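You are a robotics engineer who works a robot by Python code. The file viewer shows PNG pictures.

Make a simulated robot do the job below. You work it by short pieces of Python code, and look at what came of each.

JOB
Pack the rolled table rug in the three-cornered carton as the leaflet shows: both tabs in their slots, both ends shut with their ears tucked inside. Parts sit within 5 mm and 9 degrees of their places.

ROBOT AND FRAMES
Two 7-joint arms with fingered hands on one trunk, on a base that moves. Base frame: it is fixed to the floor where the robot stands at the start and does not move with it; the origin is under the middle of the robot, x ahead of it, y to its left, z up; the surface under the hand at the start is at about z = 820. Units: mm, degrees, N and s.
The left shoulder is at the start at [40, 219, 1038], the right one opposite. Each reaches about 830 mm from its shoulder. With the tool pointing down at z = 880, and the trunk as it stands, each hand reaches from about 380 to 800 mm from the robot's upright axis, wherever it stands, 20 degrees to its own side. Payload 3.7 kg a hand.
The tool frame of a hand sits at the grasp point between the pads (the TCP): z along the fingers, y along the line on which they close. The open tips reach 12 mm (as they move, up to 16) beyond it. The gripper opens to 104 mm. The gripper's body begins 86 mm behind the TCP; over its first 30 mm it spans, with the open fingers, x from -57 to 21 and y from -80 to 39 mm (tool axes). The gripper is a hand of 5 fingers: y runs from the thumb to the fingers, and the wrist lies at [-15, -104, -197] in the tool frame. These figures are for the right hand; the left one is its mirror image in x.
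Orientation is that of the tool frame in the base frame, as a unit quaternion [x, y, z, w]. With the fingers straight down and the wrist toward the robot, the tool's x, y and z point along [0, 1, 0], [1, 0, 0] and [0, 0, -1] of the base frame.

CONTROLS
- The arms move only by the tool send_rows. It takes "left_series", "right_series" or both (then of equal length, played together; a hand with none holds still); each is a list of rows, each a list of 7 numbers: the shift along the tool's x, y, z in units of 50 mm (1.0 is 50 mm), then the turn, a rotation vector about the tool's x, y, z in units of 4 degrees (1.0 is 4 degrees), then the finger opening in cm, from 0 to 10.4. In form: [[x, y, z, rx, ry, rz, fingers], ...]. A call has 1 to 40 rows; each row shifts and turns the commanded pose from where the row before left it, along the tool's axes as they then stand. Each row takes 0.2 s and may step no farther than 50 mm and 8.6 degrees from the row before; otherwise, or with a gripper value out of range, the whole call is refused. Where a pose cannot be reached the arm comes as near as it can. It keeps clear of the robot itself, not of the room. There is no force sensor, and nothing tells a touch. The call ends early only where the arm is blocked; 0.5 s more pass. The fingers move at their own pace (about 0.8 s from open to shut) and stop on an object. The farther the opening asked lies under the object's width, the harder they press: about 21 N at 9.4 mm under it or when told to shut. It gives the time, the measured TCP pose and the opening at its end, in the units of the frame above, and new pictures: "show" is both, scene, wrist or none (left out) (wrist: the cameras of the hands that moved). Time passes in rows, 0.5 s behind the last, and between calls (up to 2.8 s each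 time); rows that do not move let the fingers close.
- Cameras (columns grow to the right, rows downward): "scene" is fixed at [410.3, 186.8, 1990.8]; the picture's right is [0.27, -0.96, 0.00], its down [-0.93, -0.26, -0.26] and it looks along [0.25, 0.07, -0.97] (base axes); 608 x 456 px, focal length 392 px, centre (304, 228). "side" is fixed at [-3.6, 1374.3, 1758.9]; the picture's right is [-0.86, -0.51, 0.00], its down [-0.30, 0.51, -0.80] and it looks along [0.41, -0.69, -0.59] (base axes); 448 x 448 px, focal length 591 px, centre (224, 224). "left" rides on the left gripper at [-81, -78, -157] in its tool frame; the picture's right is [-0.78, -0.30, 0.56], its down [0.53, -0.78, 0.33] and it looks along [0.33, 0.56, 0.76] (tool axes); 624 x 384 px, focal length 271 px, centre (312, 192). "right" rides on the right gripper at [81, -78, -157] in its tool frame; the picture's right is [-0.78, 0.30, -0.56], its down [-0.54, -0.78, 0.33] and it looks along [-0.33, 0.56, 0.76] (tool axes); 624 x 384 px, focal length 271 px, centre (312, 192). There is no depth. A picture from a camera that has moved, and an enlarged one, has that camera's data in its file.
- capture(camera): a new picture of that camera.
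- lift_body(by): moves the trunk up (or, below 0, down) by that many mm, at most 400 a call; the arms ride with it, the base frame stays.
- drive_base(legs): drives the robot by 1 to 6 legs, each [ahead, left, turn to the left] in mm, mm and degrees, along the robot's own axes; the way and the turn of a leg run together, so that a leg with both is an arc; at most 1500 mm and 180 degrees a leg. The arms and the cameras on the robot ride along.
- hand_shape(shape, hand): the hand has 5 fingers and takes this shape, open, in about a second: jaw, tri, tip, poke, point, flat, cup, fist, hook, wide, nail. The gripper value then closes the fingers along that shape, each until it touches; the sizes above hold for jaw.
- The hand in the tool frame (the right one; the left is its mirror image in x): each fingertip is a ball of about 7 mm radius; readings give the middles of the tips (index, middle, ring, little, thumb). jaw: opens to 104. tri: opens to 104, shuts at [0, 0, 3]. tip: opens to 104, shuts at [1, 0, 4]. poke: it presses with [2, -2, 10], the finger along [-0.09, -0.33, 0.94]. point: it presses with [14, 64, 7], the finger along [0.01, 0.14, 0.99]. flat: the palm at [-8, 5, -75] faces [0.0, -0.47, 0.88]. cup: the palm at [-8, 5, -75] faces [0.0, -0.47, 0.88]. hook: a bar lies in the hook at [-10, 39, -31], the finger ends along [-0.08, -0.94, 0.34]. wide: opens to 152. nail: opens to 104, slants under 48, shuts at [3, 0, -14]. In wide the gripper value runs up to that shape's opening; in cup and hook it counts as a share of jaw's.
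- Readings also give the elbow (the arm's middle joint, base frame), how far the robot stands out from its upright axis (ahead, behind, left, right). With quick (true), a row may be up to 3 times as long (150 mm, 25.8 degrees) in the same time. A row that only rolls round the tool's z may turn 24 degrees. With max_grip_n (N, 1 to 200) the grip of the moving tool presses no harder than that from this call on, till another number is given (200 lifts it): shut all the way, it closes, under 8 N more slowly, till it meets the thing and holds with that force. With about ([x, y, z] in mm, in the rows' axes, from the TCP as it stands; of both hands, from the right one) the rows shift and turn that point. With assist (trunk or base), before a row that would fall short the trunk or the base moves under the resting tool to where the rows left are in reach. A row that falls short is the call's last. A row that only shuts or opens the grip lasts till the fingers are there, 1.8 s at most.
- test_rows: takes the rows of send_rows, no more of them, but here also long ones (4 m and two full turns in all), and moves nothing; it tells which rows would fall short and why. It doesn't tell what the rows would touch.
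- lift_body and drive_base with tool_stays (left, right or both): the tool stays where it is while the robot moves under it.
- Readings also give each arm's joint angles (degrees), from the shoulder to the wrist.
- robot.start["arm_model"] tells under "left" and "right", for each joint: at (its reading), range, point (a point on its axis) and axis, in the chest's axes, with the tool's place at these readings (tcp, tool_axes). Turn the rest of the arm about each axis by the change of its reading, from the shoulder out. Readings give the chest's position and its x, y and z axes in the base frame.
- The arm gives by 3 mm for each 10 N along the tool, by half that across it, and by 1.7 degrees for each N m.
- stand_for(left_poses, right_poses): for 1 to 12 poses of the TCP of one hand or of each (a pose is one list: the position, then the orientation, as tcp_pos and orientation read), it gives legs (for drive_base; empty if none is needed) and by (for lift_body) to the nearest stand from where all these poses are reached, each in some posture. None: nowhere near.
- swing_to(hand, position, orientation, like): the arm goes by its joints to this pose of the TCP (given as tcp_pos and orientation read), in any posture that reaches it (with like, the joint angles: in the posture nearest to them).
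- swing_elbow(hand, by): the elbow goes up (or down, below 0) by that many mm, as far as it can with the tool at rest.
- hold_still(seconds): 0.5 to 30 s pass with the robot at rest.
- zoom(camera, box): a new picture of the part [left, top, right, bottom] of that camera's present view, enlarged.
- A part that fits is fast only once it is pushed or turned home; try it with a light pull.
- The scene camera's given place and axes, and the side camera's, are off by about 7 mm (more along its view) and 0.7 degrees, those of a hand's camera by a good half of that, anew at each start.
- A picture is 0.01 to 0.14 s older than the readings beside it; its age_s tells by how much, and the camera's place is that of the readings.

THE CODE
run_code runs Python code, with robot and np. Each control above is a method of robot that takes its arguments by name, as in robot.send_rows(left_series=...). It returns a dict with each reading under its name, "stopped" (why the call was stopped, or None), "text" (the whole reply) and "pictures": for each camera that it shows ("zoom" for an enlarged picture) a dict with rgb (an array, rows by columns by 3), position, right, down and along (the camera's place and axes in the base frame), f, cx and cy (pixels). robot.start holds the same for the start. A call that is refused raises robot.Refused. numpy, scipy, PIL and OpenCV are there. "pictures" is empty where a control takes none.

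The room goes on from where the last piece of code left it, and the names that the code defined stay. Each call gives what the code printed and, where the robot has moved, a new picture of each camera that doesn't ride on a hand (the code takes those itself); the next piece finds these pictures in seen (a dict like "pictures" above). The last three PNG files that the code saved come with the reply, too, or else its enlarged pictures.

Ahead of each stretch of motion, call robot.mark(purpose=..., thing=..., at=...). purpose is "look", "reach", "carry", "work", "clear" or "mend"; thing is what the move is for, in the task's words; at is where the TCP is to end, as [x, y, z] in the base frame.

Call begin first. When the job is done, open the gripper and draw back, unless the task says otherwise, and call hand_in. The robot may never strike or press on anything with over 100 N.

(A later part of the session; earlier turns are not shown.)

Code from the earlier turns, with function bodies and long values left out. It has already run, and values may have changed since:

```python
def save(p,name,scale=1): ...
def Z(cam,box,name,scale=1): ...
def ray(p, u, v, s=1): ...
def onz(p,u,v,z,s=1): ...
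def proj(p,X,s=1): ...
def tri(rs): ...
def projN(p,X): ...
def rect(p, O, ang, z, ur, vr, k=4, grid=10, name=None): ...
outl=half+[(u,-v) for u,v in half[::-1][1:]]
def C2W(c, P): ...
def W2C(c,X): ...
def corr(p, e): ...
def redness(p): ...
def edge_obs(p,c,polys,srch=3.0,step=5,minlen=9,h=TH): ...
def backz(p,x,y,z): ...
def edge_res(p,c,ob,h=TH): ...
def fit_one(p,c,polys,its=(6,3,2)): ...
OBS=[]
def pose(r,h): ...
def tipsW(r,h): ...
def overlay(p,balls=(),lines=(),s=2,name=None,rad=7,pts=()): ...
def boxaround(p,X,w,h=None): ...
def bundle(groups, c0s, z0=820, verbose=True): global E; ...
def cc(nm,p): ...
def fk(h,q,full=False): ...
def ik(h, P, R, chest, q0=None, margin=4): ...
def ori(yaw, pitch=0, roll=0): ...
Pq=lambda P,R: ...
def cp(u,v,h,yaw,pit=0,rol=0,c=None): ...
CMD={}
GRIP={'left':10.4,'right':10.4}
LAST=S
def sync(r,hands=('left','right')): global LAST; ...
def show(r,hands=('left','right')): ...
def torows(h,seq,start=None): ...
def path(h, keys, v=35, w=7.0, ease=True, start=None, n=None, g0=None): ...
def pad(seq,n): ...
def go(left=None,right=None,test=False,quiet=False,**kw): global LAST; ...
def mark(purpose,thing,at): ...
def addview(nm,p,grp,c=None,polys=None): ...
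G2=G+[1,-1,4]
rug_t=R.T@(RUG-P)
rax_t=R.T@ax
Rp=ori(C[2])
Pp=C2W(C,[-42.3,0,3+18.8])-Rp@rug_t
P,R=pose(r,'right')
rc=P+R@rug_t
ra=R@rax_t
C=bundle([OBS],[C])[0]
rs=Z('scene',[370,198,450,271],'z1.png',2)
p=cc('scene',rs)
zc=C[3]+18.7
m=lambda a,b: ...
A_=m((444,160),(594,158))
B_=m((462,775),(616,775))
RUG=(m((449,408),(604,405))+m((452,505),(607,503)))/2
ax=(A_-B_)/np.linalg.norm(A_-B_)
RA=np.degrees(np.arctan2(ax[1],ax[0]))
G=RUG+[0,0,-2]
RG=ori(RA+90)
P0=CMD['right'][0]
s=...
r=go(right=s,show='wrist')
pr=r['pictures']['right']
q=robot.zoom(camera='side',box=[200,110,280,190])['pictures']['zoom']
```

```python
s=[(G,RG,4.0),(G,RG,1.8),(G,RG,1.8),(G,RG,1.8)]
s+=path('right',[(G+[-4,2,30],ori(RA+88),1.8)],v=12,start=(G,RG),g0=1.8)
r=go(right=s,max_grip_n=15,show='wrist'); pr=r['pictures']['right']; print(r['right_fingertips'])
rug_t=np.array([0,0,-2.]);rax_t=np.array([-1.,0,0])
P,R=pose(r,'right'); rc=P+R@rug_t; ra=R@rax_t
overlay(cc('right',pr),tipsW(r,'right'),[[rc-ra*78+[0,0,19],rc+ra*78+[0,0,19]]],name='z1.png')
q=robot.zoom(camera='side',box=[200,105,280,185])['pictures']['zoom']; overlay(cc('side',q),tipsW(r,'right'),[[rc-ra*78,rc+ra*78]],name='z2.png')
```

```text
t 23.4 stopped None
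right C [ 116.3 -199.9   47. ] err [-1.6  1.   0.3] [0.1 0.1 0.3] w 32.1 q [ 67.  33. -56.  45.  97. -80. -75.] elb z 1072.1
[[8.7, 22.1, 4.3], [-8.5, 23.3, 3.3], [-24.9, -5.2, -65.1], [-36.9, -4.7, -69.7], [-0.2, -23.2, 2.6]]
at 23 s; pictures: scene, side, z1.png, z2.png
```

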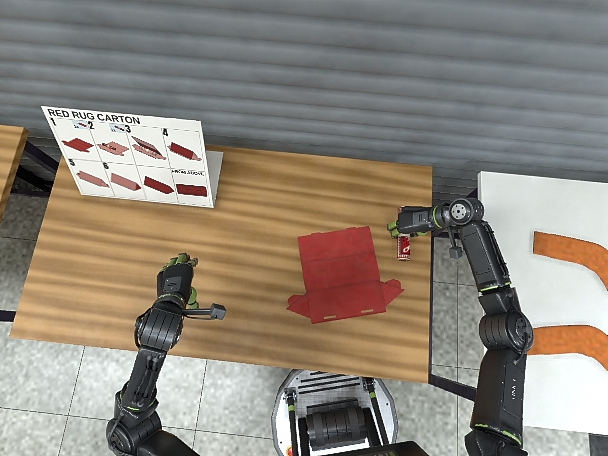

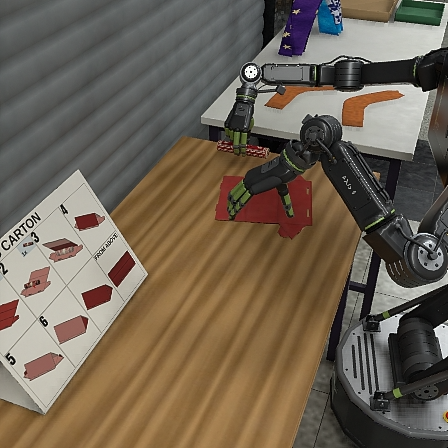

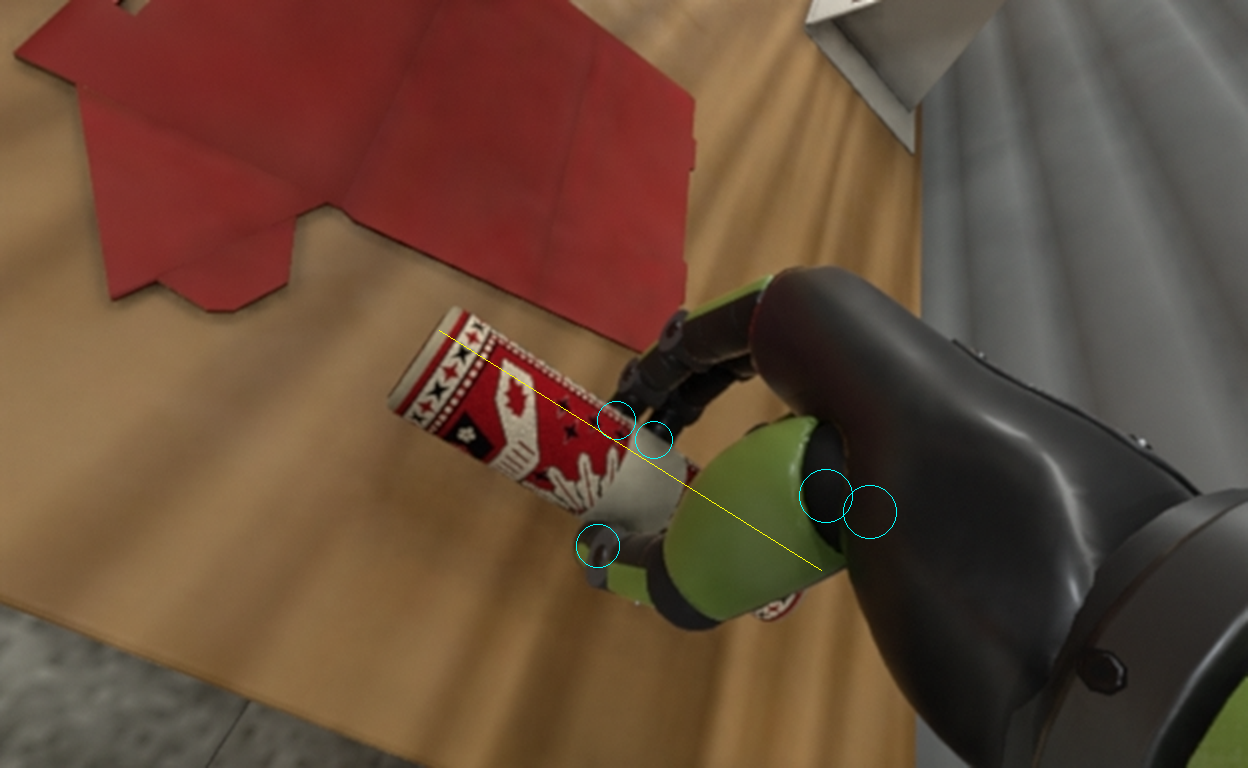

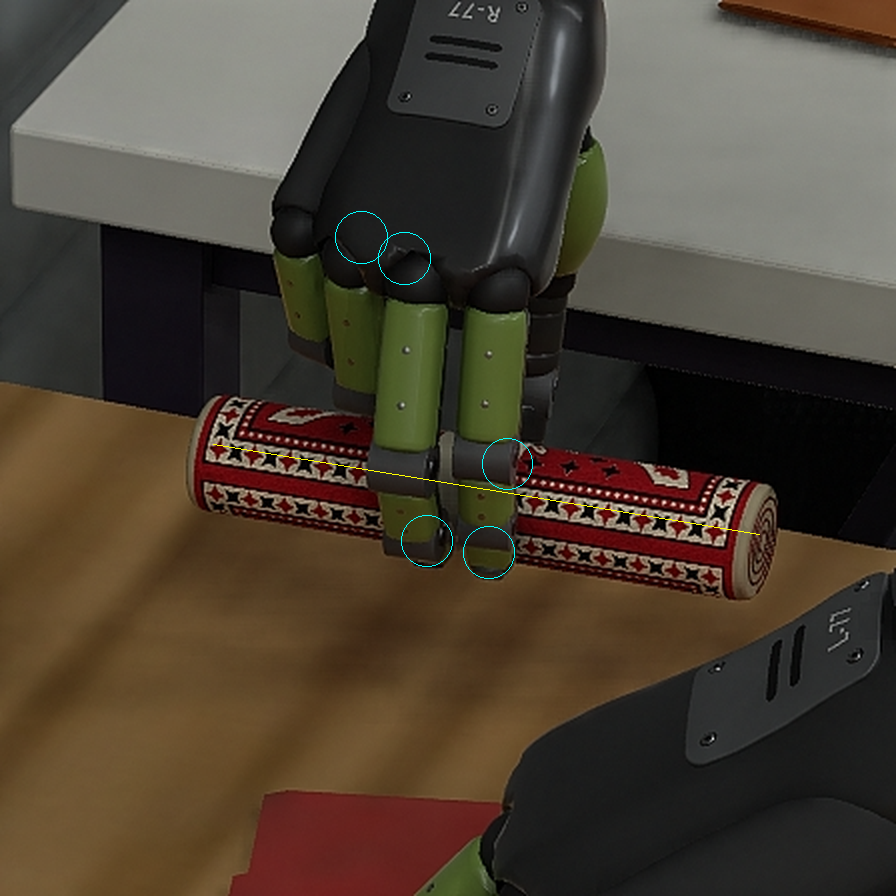

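```python
Rp=ori(C[2]); rug_t=np.array([-0.5,0,-1.]); Pp=C2W(C,[-42.3,0,3+18.7])-Rp@rug_t
P0=CMD['right'][0]
s=path('right',[((P0+Pp)/2+[0,0,35],ori((RA+90+C[2])/2),1.8),(Pp+[8,-4,32],ori(C[2]+4),1.8),(Pp+[0,0,10],Rp,1.8)],v=28,w=6.5)
mark('carry','rolled table rug',Pp)
r=go(right=s,show='wrist'); pr=r['pictures']['right']
P,R=pose(r,'right'); rc=P+R@rug_t; ra=R@rax_t
overlay(cc('right',pr),tipsW(r,'right'),[[rc-ra*78+[0,0,19],rc+ra*78+[0,0,19]],C2W(C,np.c_[outl,np.full(len(outl),3)])],name='z1.png')
q=robot.zoom(camera='scene',box=[282,218,412,330])['pictures']['zoom']
rect(cc('scene',q),C[:2],C[2],rc[2],(-110,50),(-190,190),k=3.2,name='z2.png'); print(W2C(C,rc))
```

```text
t 27.4 stopped None
right C [-40.4   2.4  30.7] err [0.9 2.5 0. ] [-0.3  0.   0.2] w 32.0 q [ 52.  29. -72. 118.  23. -94.  74.] elb z 997.0
[-40.4   2.   31.7]
at 27 s; pictures: scene, side, z1.png, z2.png
```

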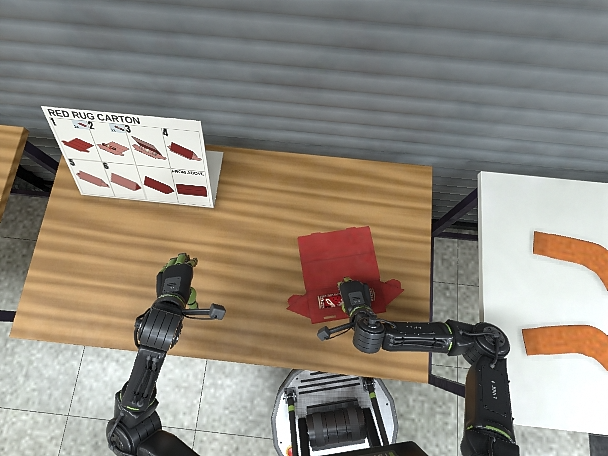

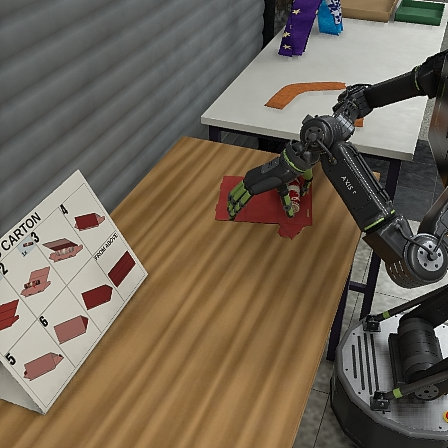

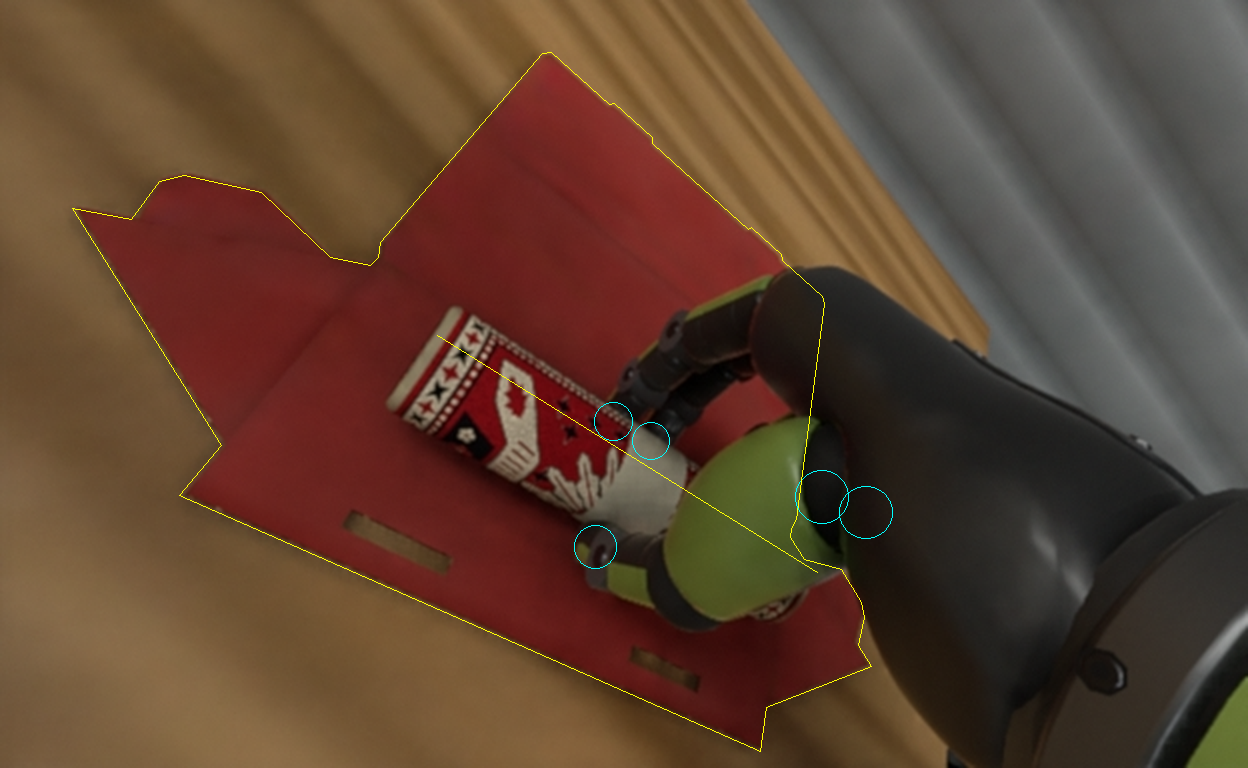

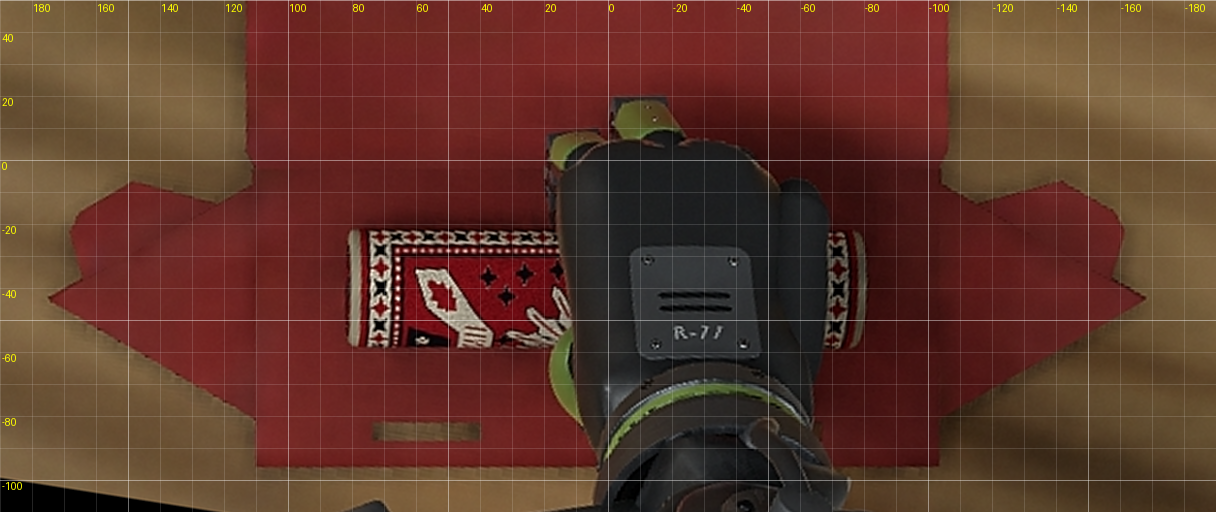

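```python
addview('right',pr,None)
U=C2W(C,[1,0,0])-C2W(C,[0,0,0]); V=C2W(C,[0,1,0])-C2W(C,[0,0,0]); H=np.array([0,0,1.])
Pset=CMD['right'][0]-2*U-0.5*V-12.5*H
r=go(right=path('right',[(Pset,Rp,1.8)],v=4))
print(r['right_fingertips'])
ch=(111.4,-28.3,1166,24.3)
for yaw,pit in ((90,15),(90,30),(60,15),(-90,-15)):
    q,e=ik('left',*cp(65,120,5,yaw,pit),ch,np.array(r['left_joint angles'])); print(yaw,pit,round(e,1),q,fk('left',q,True)[2][3]+[0,0,1166])
for yaw,pit in ((0,10),(0,25)):
    q,e=ik('left',*cp(160,90,5,yaw,pit),ch,np.array(r['left_joint angles'])); print(yaw,pit,round(e,1),q,fk('left',q,True)[2][3]+[0,0,1166])
mark('reach','back wall of the carton',C2W(C,[65,125,5]))
r=robot.hand_shape(shape='nail',hand='left'); GRIP['left']=10.4; print(r['left_fingertips'],r['left_width'])
```

```text
right [576.13, 114.07, 24.59, 821.69] 116 0.15
t 28.9 stopped None
right C [-44.5   1.2  19.9] err [-0.7  1.   1.7] [-0.2 -0.1  0.2] w 32.0 q [ 51.  29. -73. 118.  22. -93.  74.] elb z 992.2
[[8.7, 22.1, 4.3], [-8.5, 23.3, 3.3], [-24.9, -5.2, -65.1], [-36.9, -4.7, -69.7], [-0.2, -23.2, 2.6]]
90 15 0.0 [  63.2    3.3  -64.7   59.7   40.  -111.   135.6] [ 325.8  218.9 1031.5]
90 30 0.0 [  51.3    4.1  -40.4   68.    28.4 -111.   125. ] [295.6 228.7 980.5]
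60 15 0.0 [  51.5    2.1  -47.2   69.8   15.2 -110.    97.8] [295.6 215.6 980.3]
-90 -15 0.0 [ 48.6  16.5 -35.6  58.9  85.6 -78.4 -72.9] [280.  297.6 976.1]
0 10 0.0 [ 62.9   0.3 -54.   46.7  30.1 -72.2  38.1] [ 326.2  204.3 1033.1]
0 25 11.0 [ 76.6 -13.  -60.4   7.5  51.6 -67.7  21.4] [ 337.5  130.5 1106.2]
[[-0.6, 57.6, 2.8], [8.6, -3.9, -45.9], [26.2, -6.7, -53.5], [37.4, -9.2, -56.9], [0.6, -59.1, 2.4]] 103.2
at 30 s; pictures: scene, side
```

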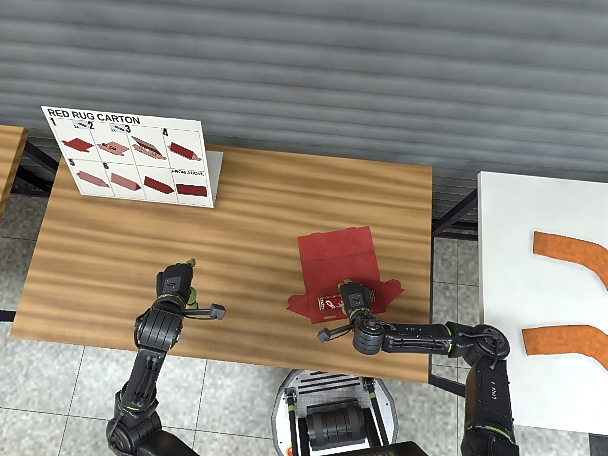

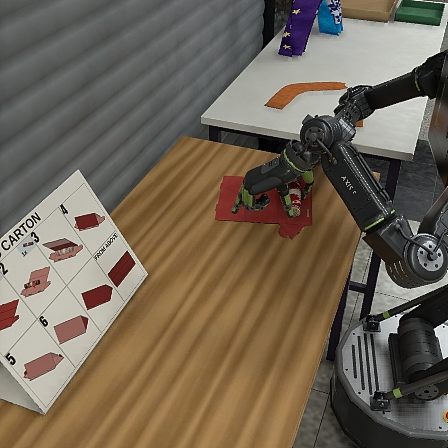

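```python
P0=CMD['left'][0]; print(W2C(C,P0))
s=path('left',[(*cp(50,220,95,-60),4.0),(*cp(68,128,18,-90),2.4)],v=40,w=8)
go(left=s,test=True)
r=go(left=s); print(r['left_fingertips'])
def zoomat(cam,X,w,name=None,r=None,lines=(),balls=None,pts=(),s=2):
    p0=robot.capture(camera=cam)['pictures'][cam]
    q=robot.zoom(camera=cam,box=boxaround(cc(cam,p0),X,w))['pictures']['zoom']
    rr=r or LAST
    if name: overlay(cc(cam,q),np.r_[tipsW(rr,'left')[[0,4]],tipsW(rr,'right')[[0,4]]] if balls is None else balls,lines,name=name,pts=pts,s=s)
    return q
X=pose(r,'left')[0]+[0,0,15]
qa=zoomat('right',X,104,'z1.png'); qb=zoomat('left',X,120,'z2.png'); qc=zoomat('side',X,76,'z3.png')
```

```text
[ 31.6 377.5 224. ]
14 rows: every row is in reach
left fingertips at the last pose, as now bent (base frame): [[606.0, 203.0, 838.0], [589.0, 264.0, 887.0], [603.0, 273.0, 894.0], [613.0, 280.0, 898.0], [558.0, 310.0, 839.0]]
t 33.8 stopped None
left C [ 68.6 126.5  18.8] err [ 1.2 -1.1  0.8] [-0.   0.1  0.2] w 24.4 q [ 55.  17. -44.  63.  77. -82. -61.] elb z 1005.6
[[-2.2, 18.7, -14.0], [8.3, -4.0, -47.6], [24.6, -6.9, -56.3], [36.0, -8.4, -61.8], [-2.9, -20.0, -14.1]]
at 34 s; pictures: scene, side, z1.png, z2.png, z3.png
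```

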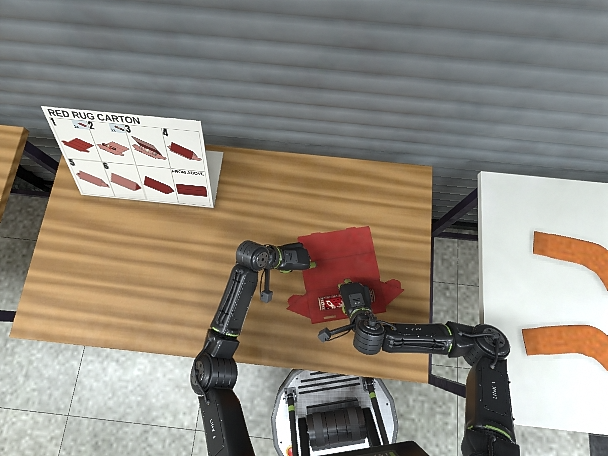

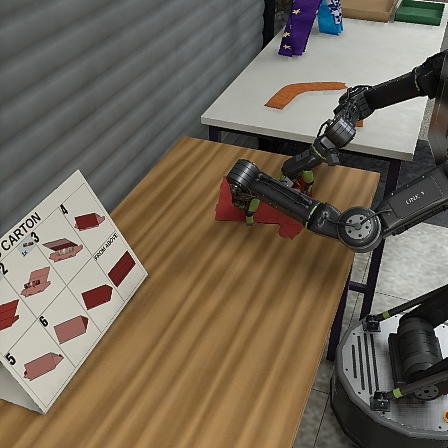

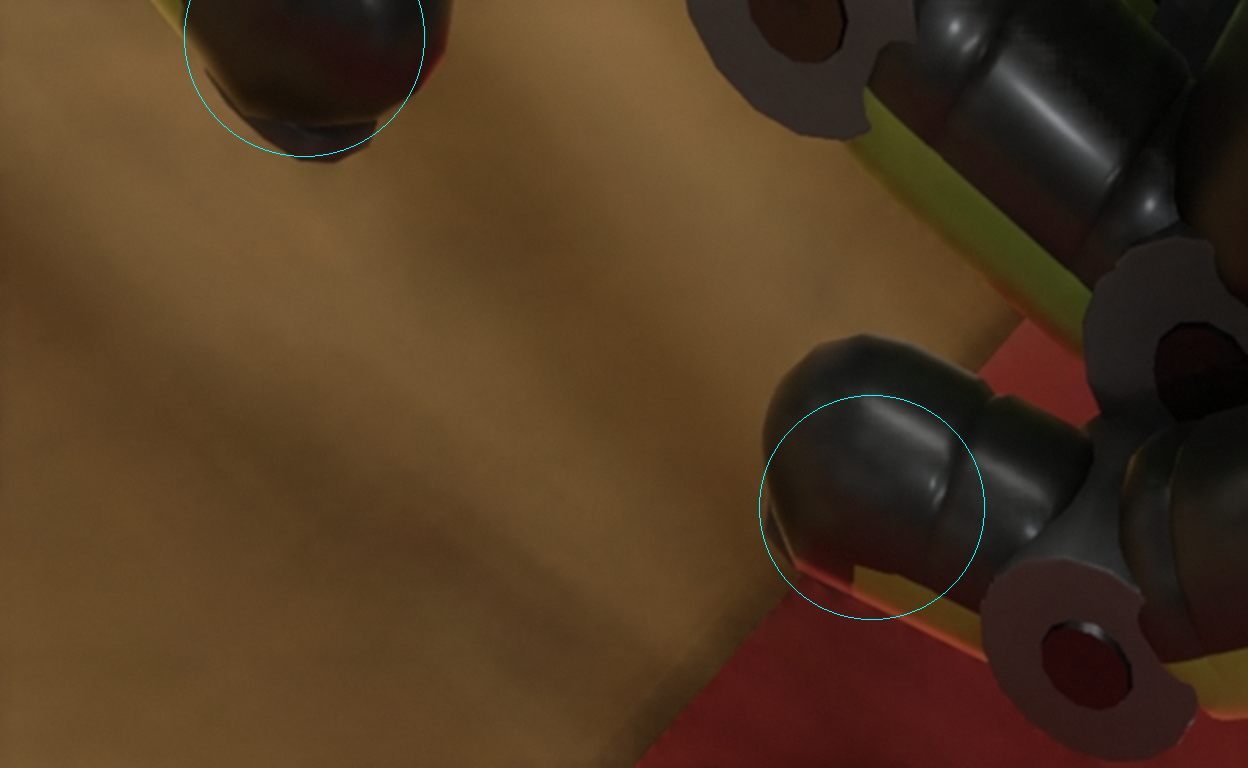

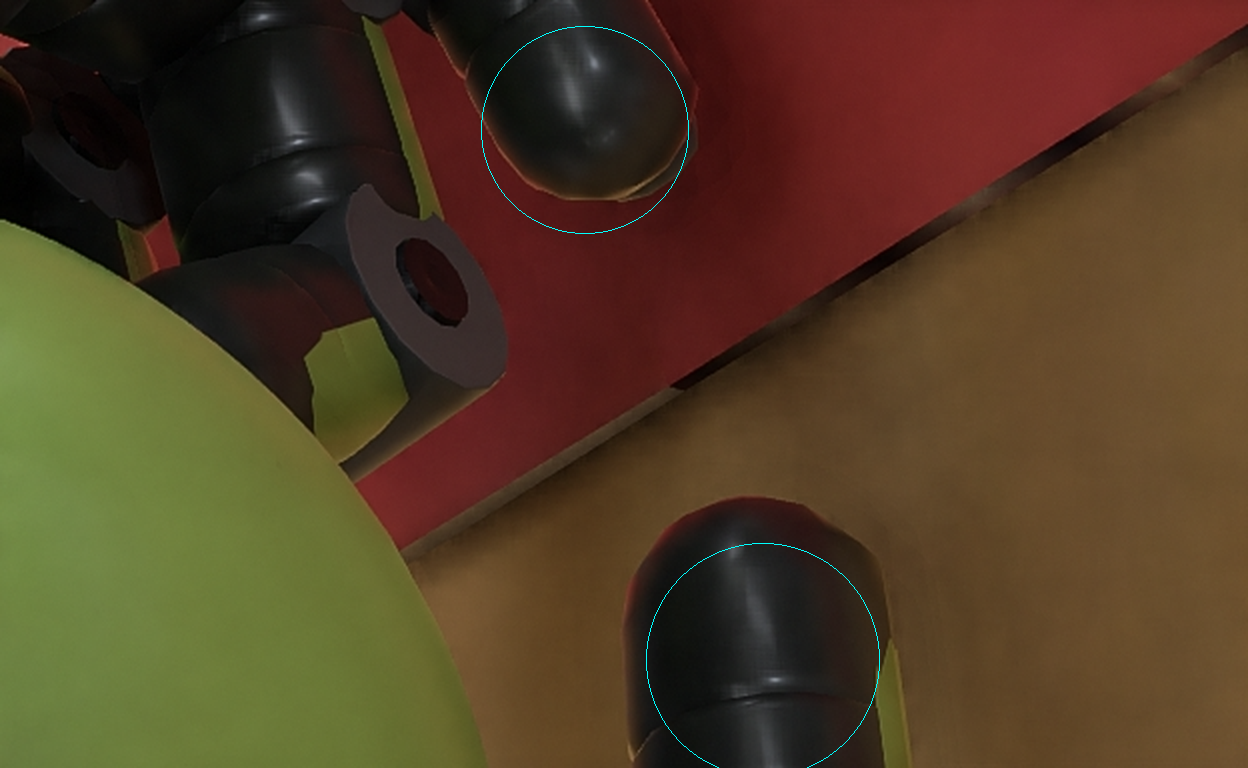

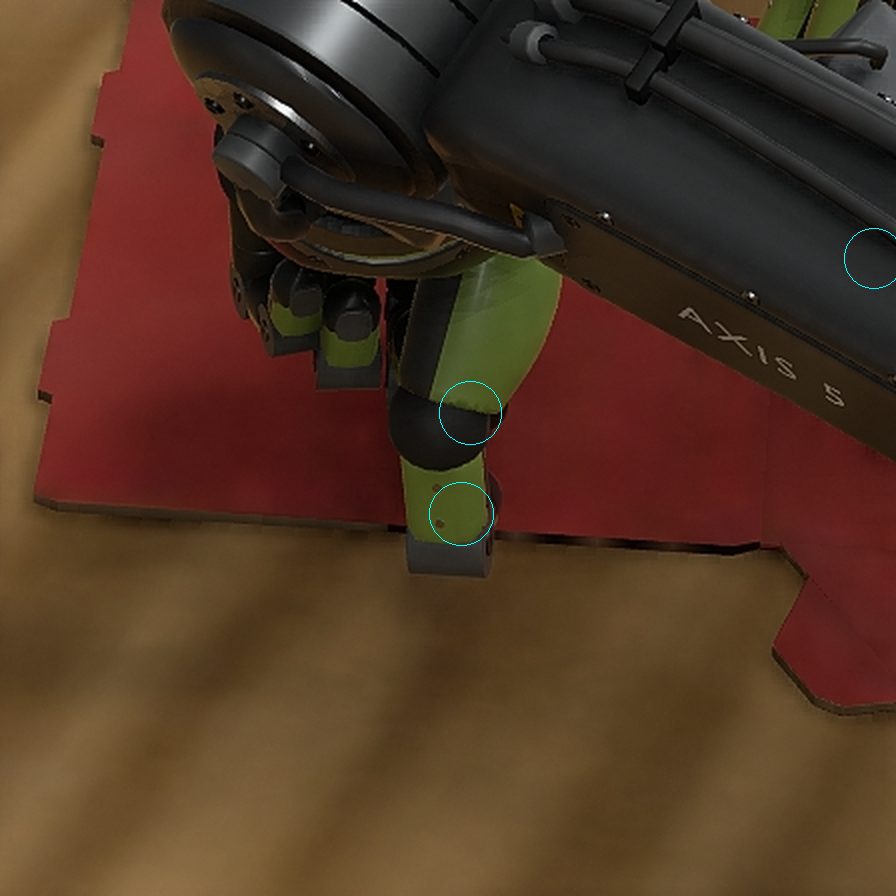

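```python
qa=zoomat('right',X+[0,0,15],200,'z1.png'); qb=zoomat('left',X,230,'z2.png'); qc=zoomat('scene',X,80,'z3.png')
```

```text
at 34 s; pictures: z1.png, z2.png, z3.png
```

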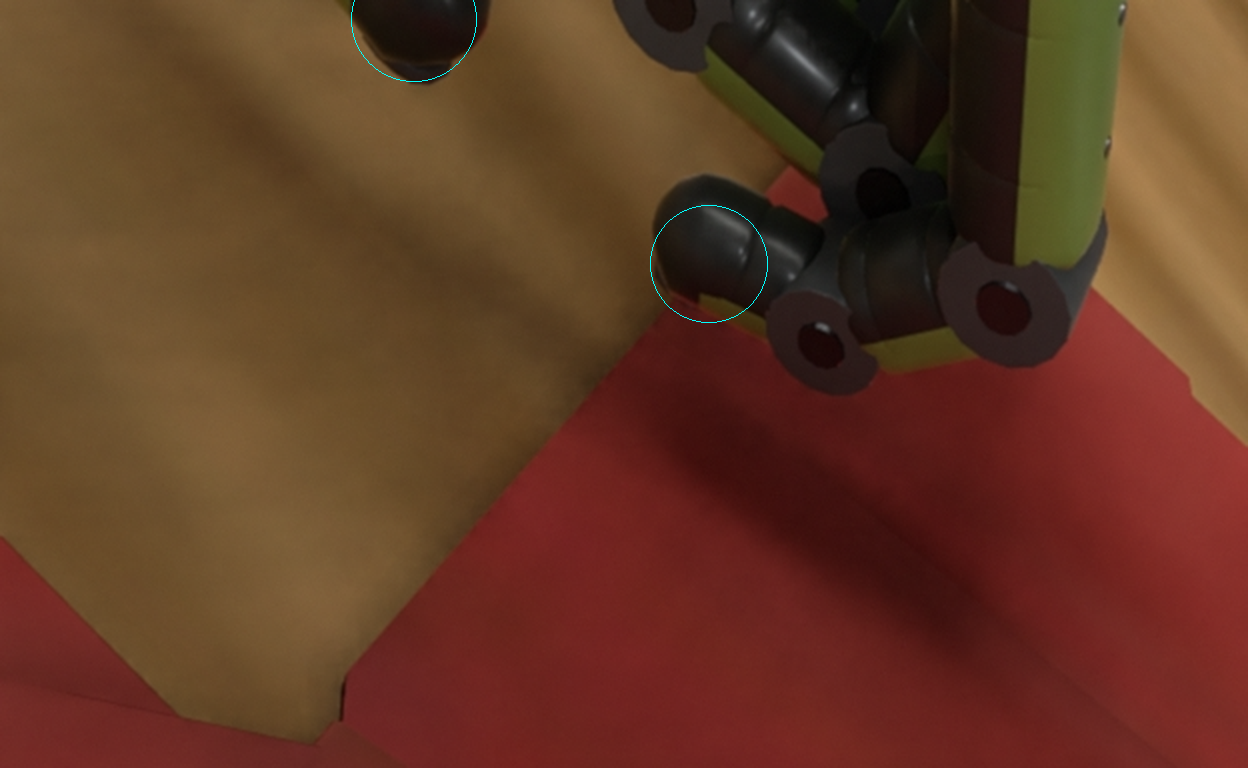

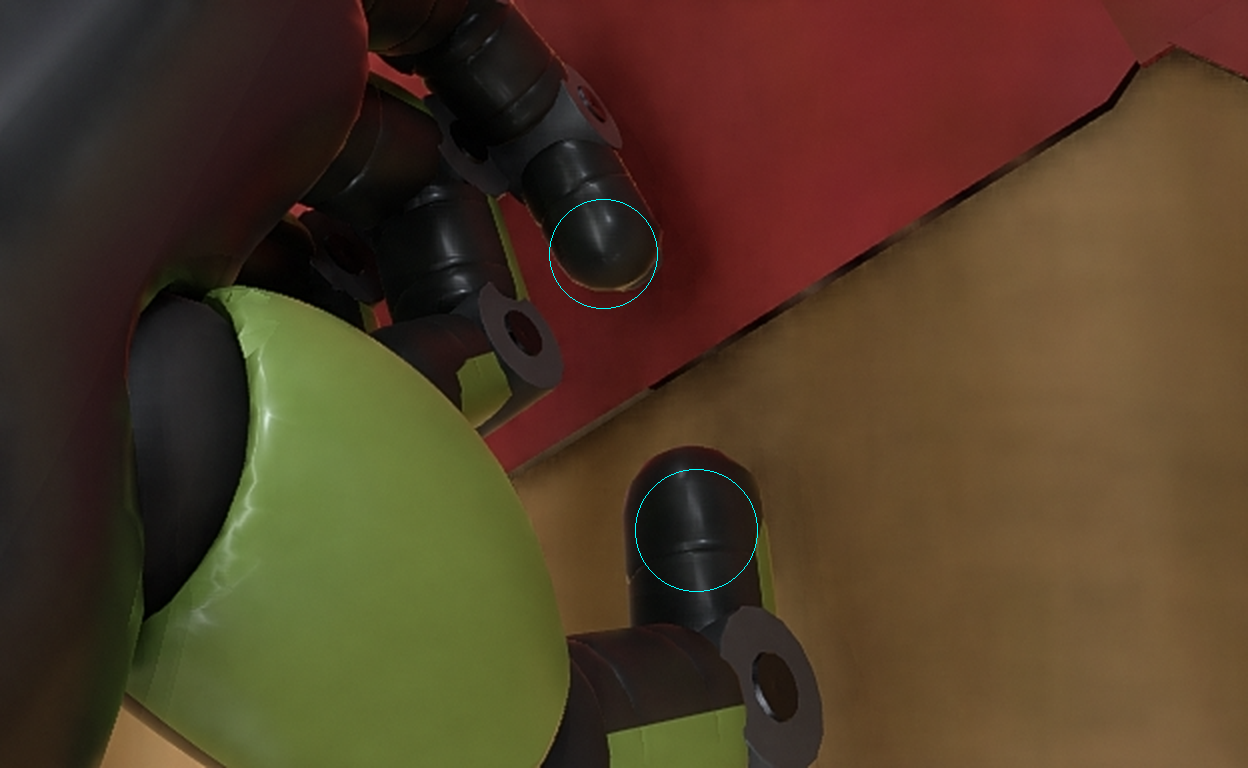

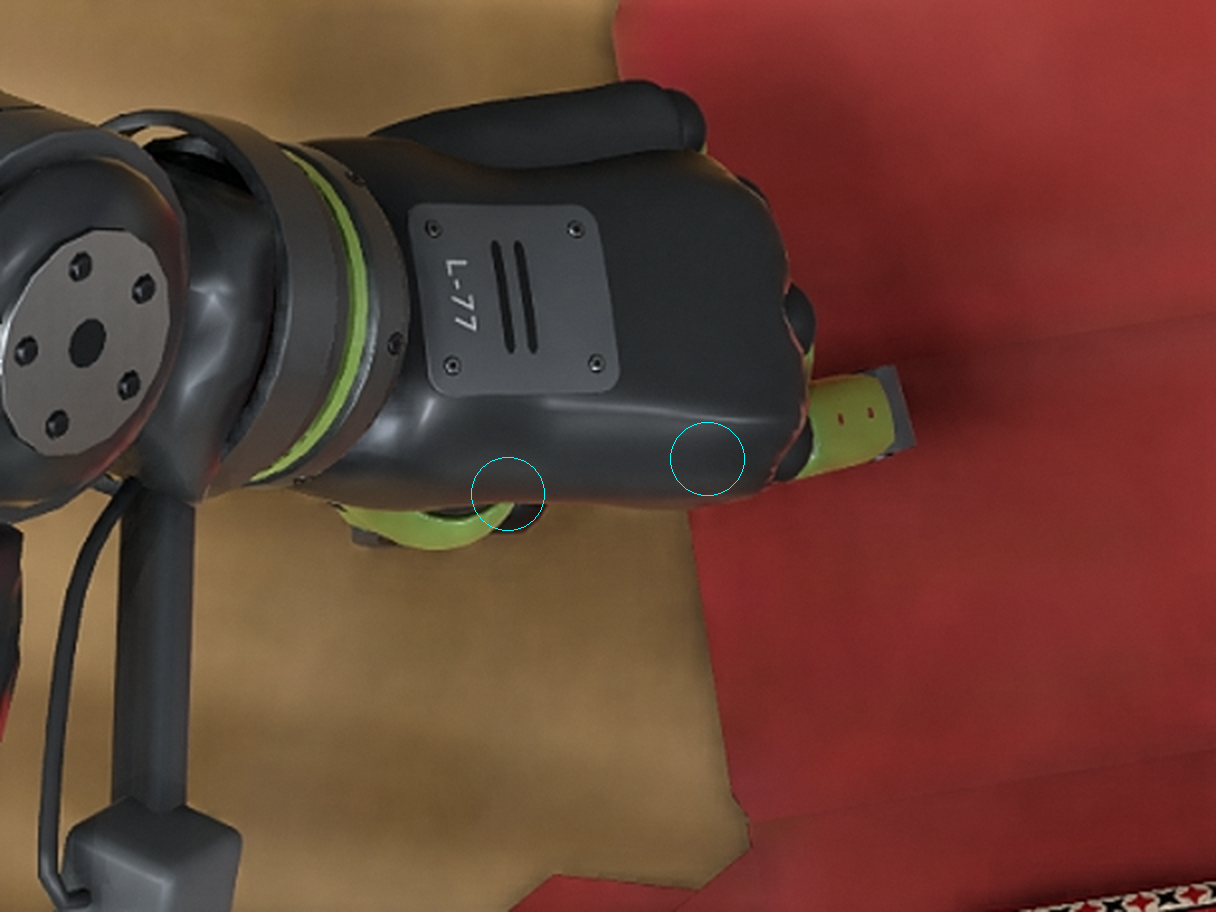

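```python
PL,RL=pose(r,'left')
def T_(X): return RL.T@(X-PL)
def onplane(p,u,v,P0,n,s=2):
    o,d=ray(p,u,v,s); return o+d*((P0-o)@n)/(d@n)
a_=cc('right',qa); b_=cc('left',qb)
X1,e=tri([ray(a_,821,345,2),ray(b_,592,104,2)]); print('index DIP cap',T_(X1),e)
X1,e=tri([ray(a_,708,230,2),ray(b_,605,236,2)]); print('index ball',T_(X1),e)
X1,e=tri([ray(a_,425,8,2),ray(b_,693,510,2)]); print('thumb ball',T_(X1),e)
X1,e=tri([ray(a_,672,8,2),ray(b_,523,331,2)]); print('middle DIP cap',T_(X1),e)
X1,e=tri([ray(a_,420,80,2),ray(b_,745,470,2)]); print('thumb nail?',T_(X1),e)
for x in (-9,-11): print('thumb IP',T_(onplane(b_,773,685,PL+RL[:,0]*x,RL[:,0])),'PIP',T_(onplane(a_,1003,307,PL+RL[:,0]*x,RL[:,0])))
q1_=robot.zoom(camera='right',box=[150,0,254,64])['pictures']['zoom']
print(boxaround(cc('right',pr),X,104))
qd=zoomat('left',tipsW(r,'left')[0],104,'z2.png',balls=[])
qe=zoomat('right',tipsW(r,'left')[4],104,'z1.png',balls=[])
qf=zoomat('right',tipsW(r,'right')[4],104,'z3.png',balls=[])
```

```text
index DIP cap [-11.3  34.3 -21.8] [0.5, 0.5]
index ball [ -6.3  17.2 -20.2] [0.4, 0.4]
thumb ball [ -5.  -18.8 -17.5] [0.2, 0.2]
middle DIP cap [ -0.6   3.1 -34.6] [0.5, 0.5]
thumb nail? [-10.3 -15.7 -13.3] [0.7, 0.7]
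thumb IP [ -9.  -40.5 -19.5] PIP [ -9.   48.5 -40.3]
thumb IP [-11.  -41.4 -23.1] PIP [-11.   48.5 -41.6]
[175, 3, 279, 67]
at 34 s; pictures: z2.png, z1.png, z3.png
```

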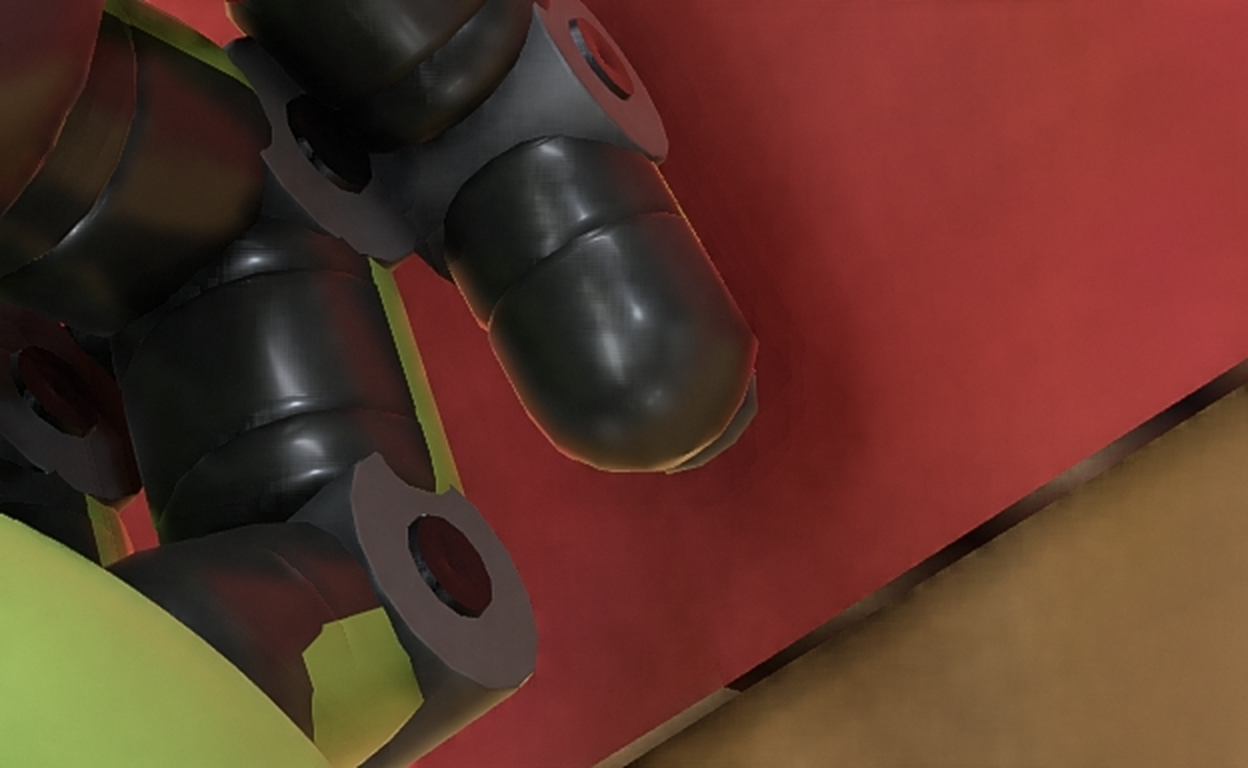

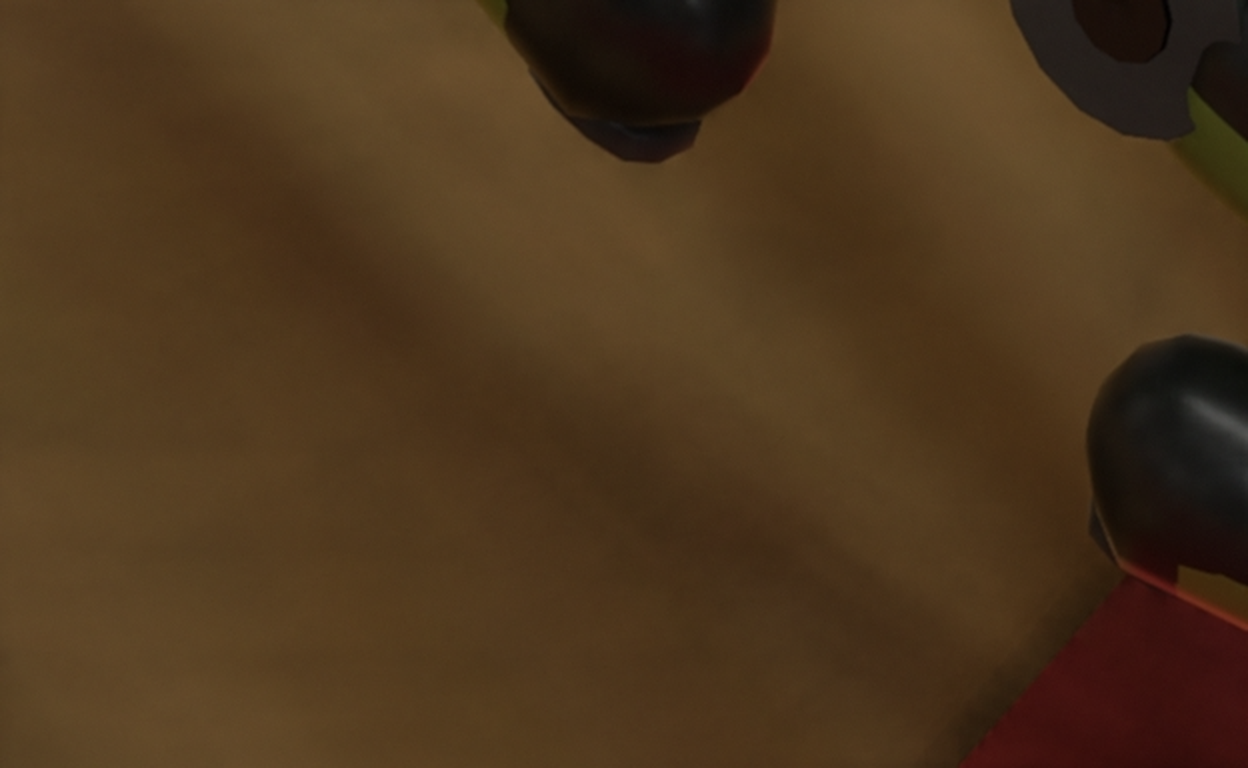

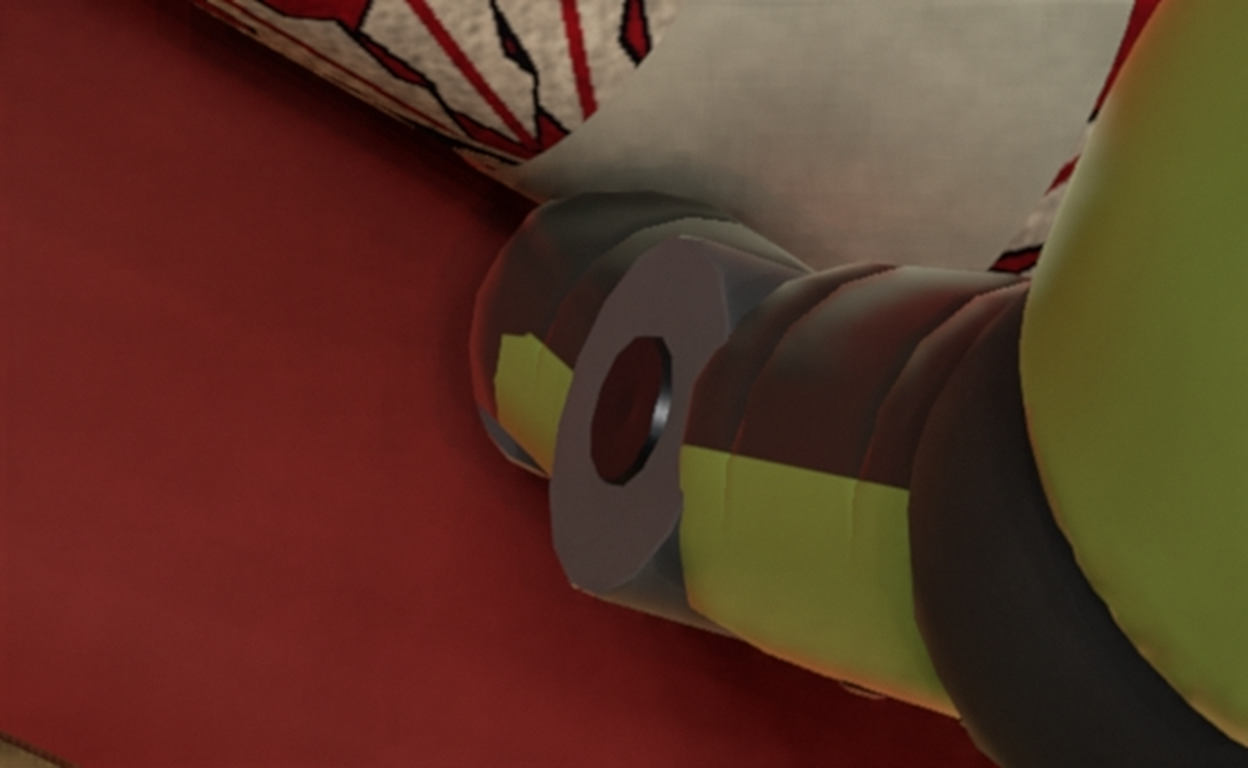

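```python
def at_tip(c_uvh,R,tip,c=None):
    return C2W(C if c is None else c,c_uvh)-R@np.array(tip,float)
def tipsC(r,h,c=None): return W2C(C if c is None else c,tipsW(r,h))
TH_L=np.array([-2.5,-28.5,-14])
Rs=ori(C[2]-90,-5); Ps=at_tip([68,128,12],Rs,TH_L)
r=go(left=path('left',[(Ps,Rs,4.2)],v=8,w=3)); print(r['left_fingertips']); print(tipsC(r,'left')[[0,4]])
X=tipsW(r,'left')[4]
ol=C2W(C,np.c_[outl,np.full(len(outl),3)])
qa=zoomat('right',X,104,'z1.png',lines=[ol]); qb=zoomat('left',X+[0,-15,0],160,'z2.png',lines=[ol]); qc=zoomat('side',X,76,'z3.png',lines=[ol])
```

```text
t 35.5 stopped None
left C [67.6 96.   3. ] err [-1.6 -3.3  2.5] [ 0.1 -0.1  0.1] w 42.5 q [ 53.  14. -43.  60.  78. -78. -64.] elb z 989.3
[[-0.4, 27.5, -14.0], [8.3, -4.0, -47.6], [24.6, -6.9, -56.3], [36.0, -8.4, -61.8], [-0.7, -28.1, -15.7]]
[[ 67.3  69.8  19.3]
 [ 66.9 125.4  16.2]]
at 36 s; pictures: scene, side, z1.png, z2.png, z3.png
```

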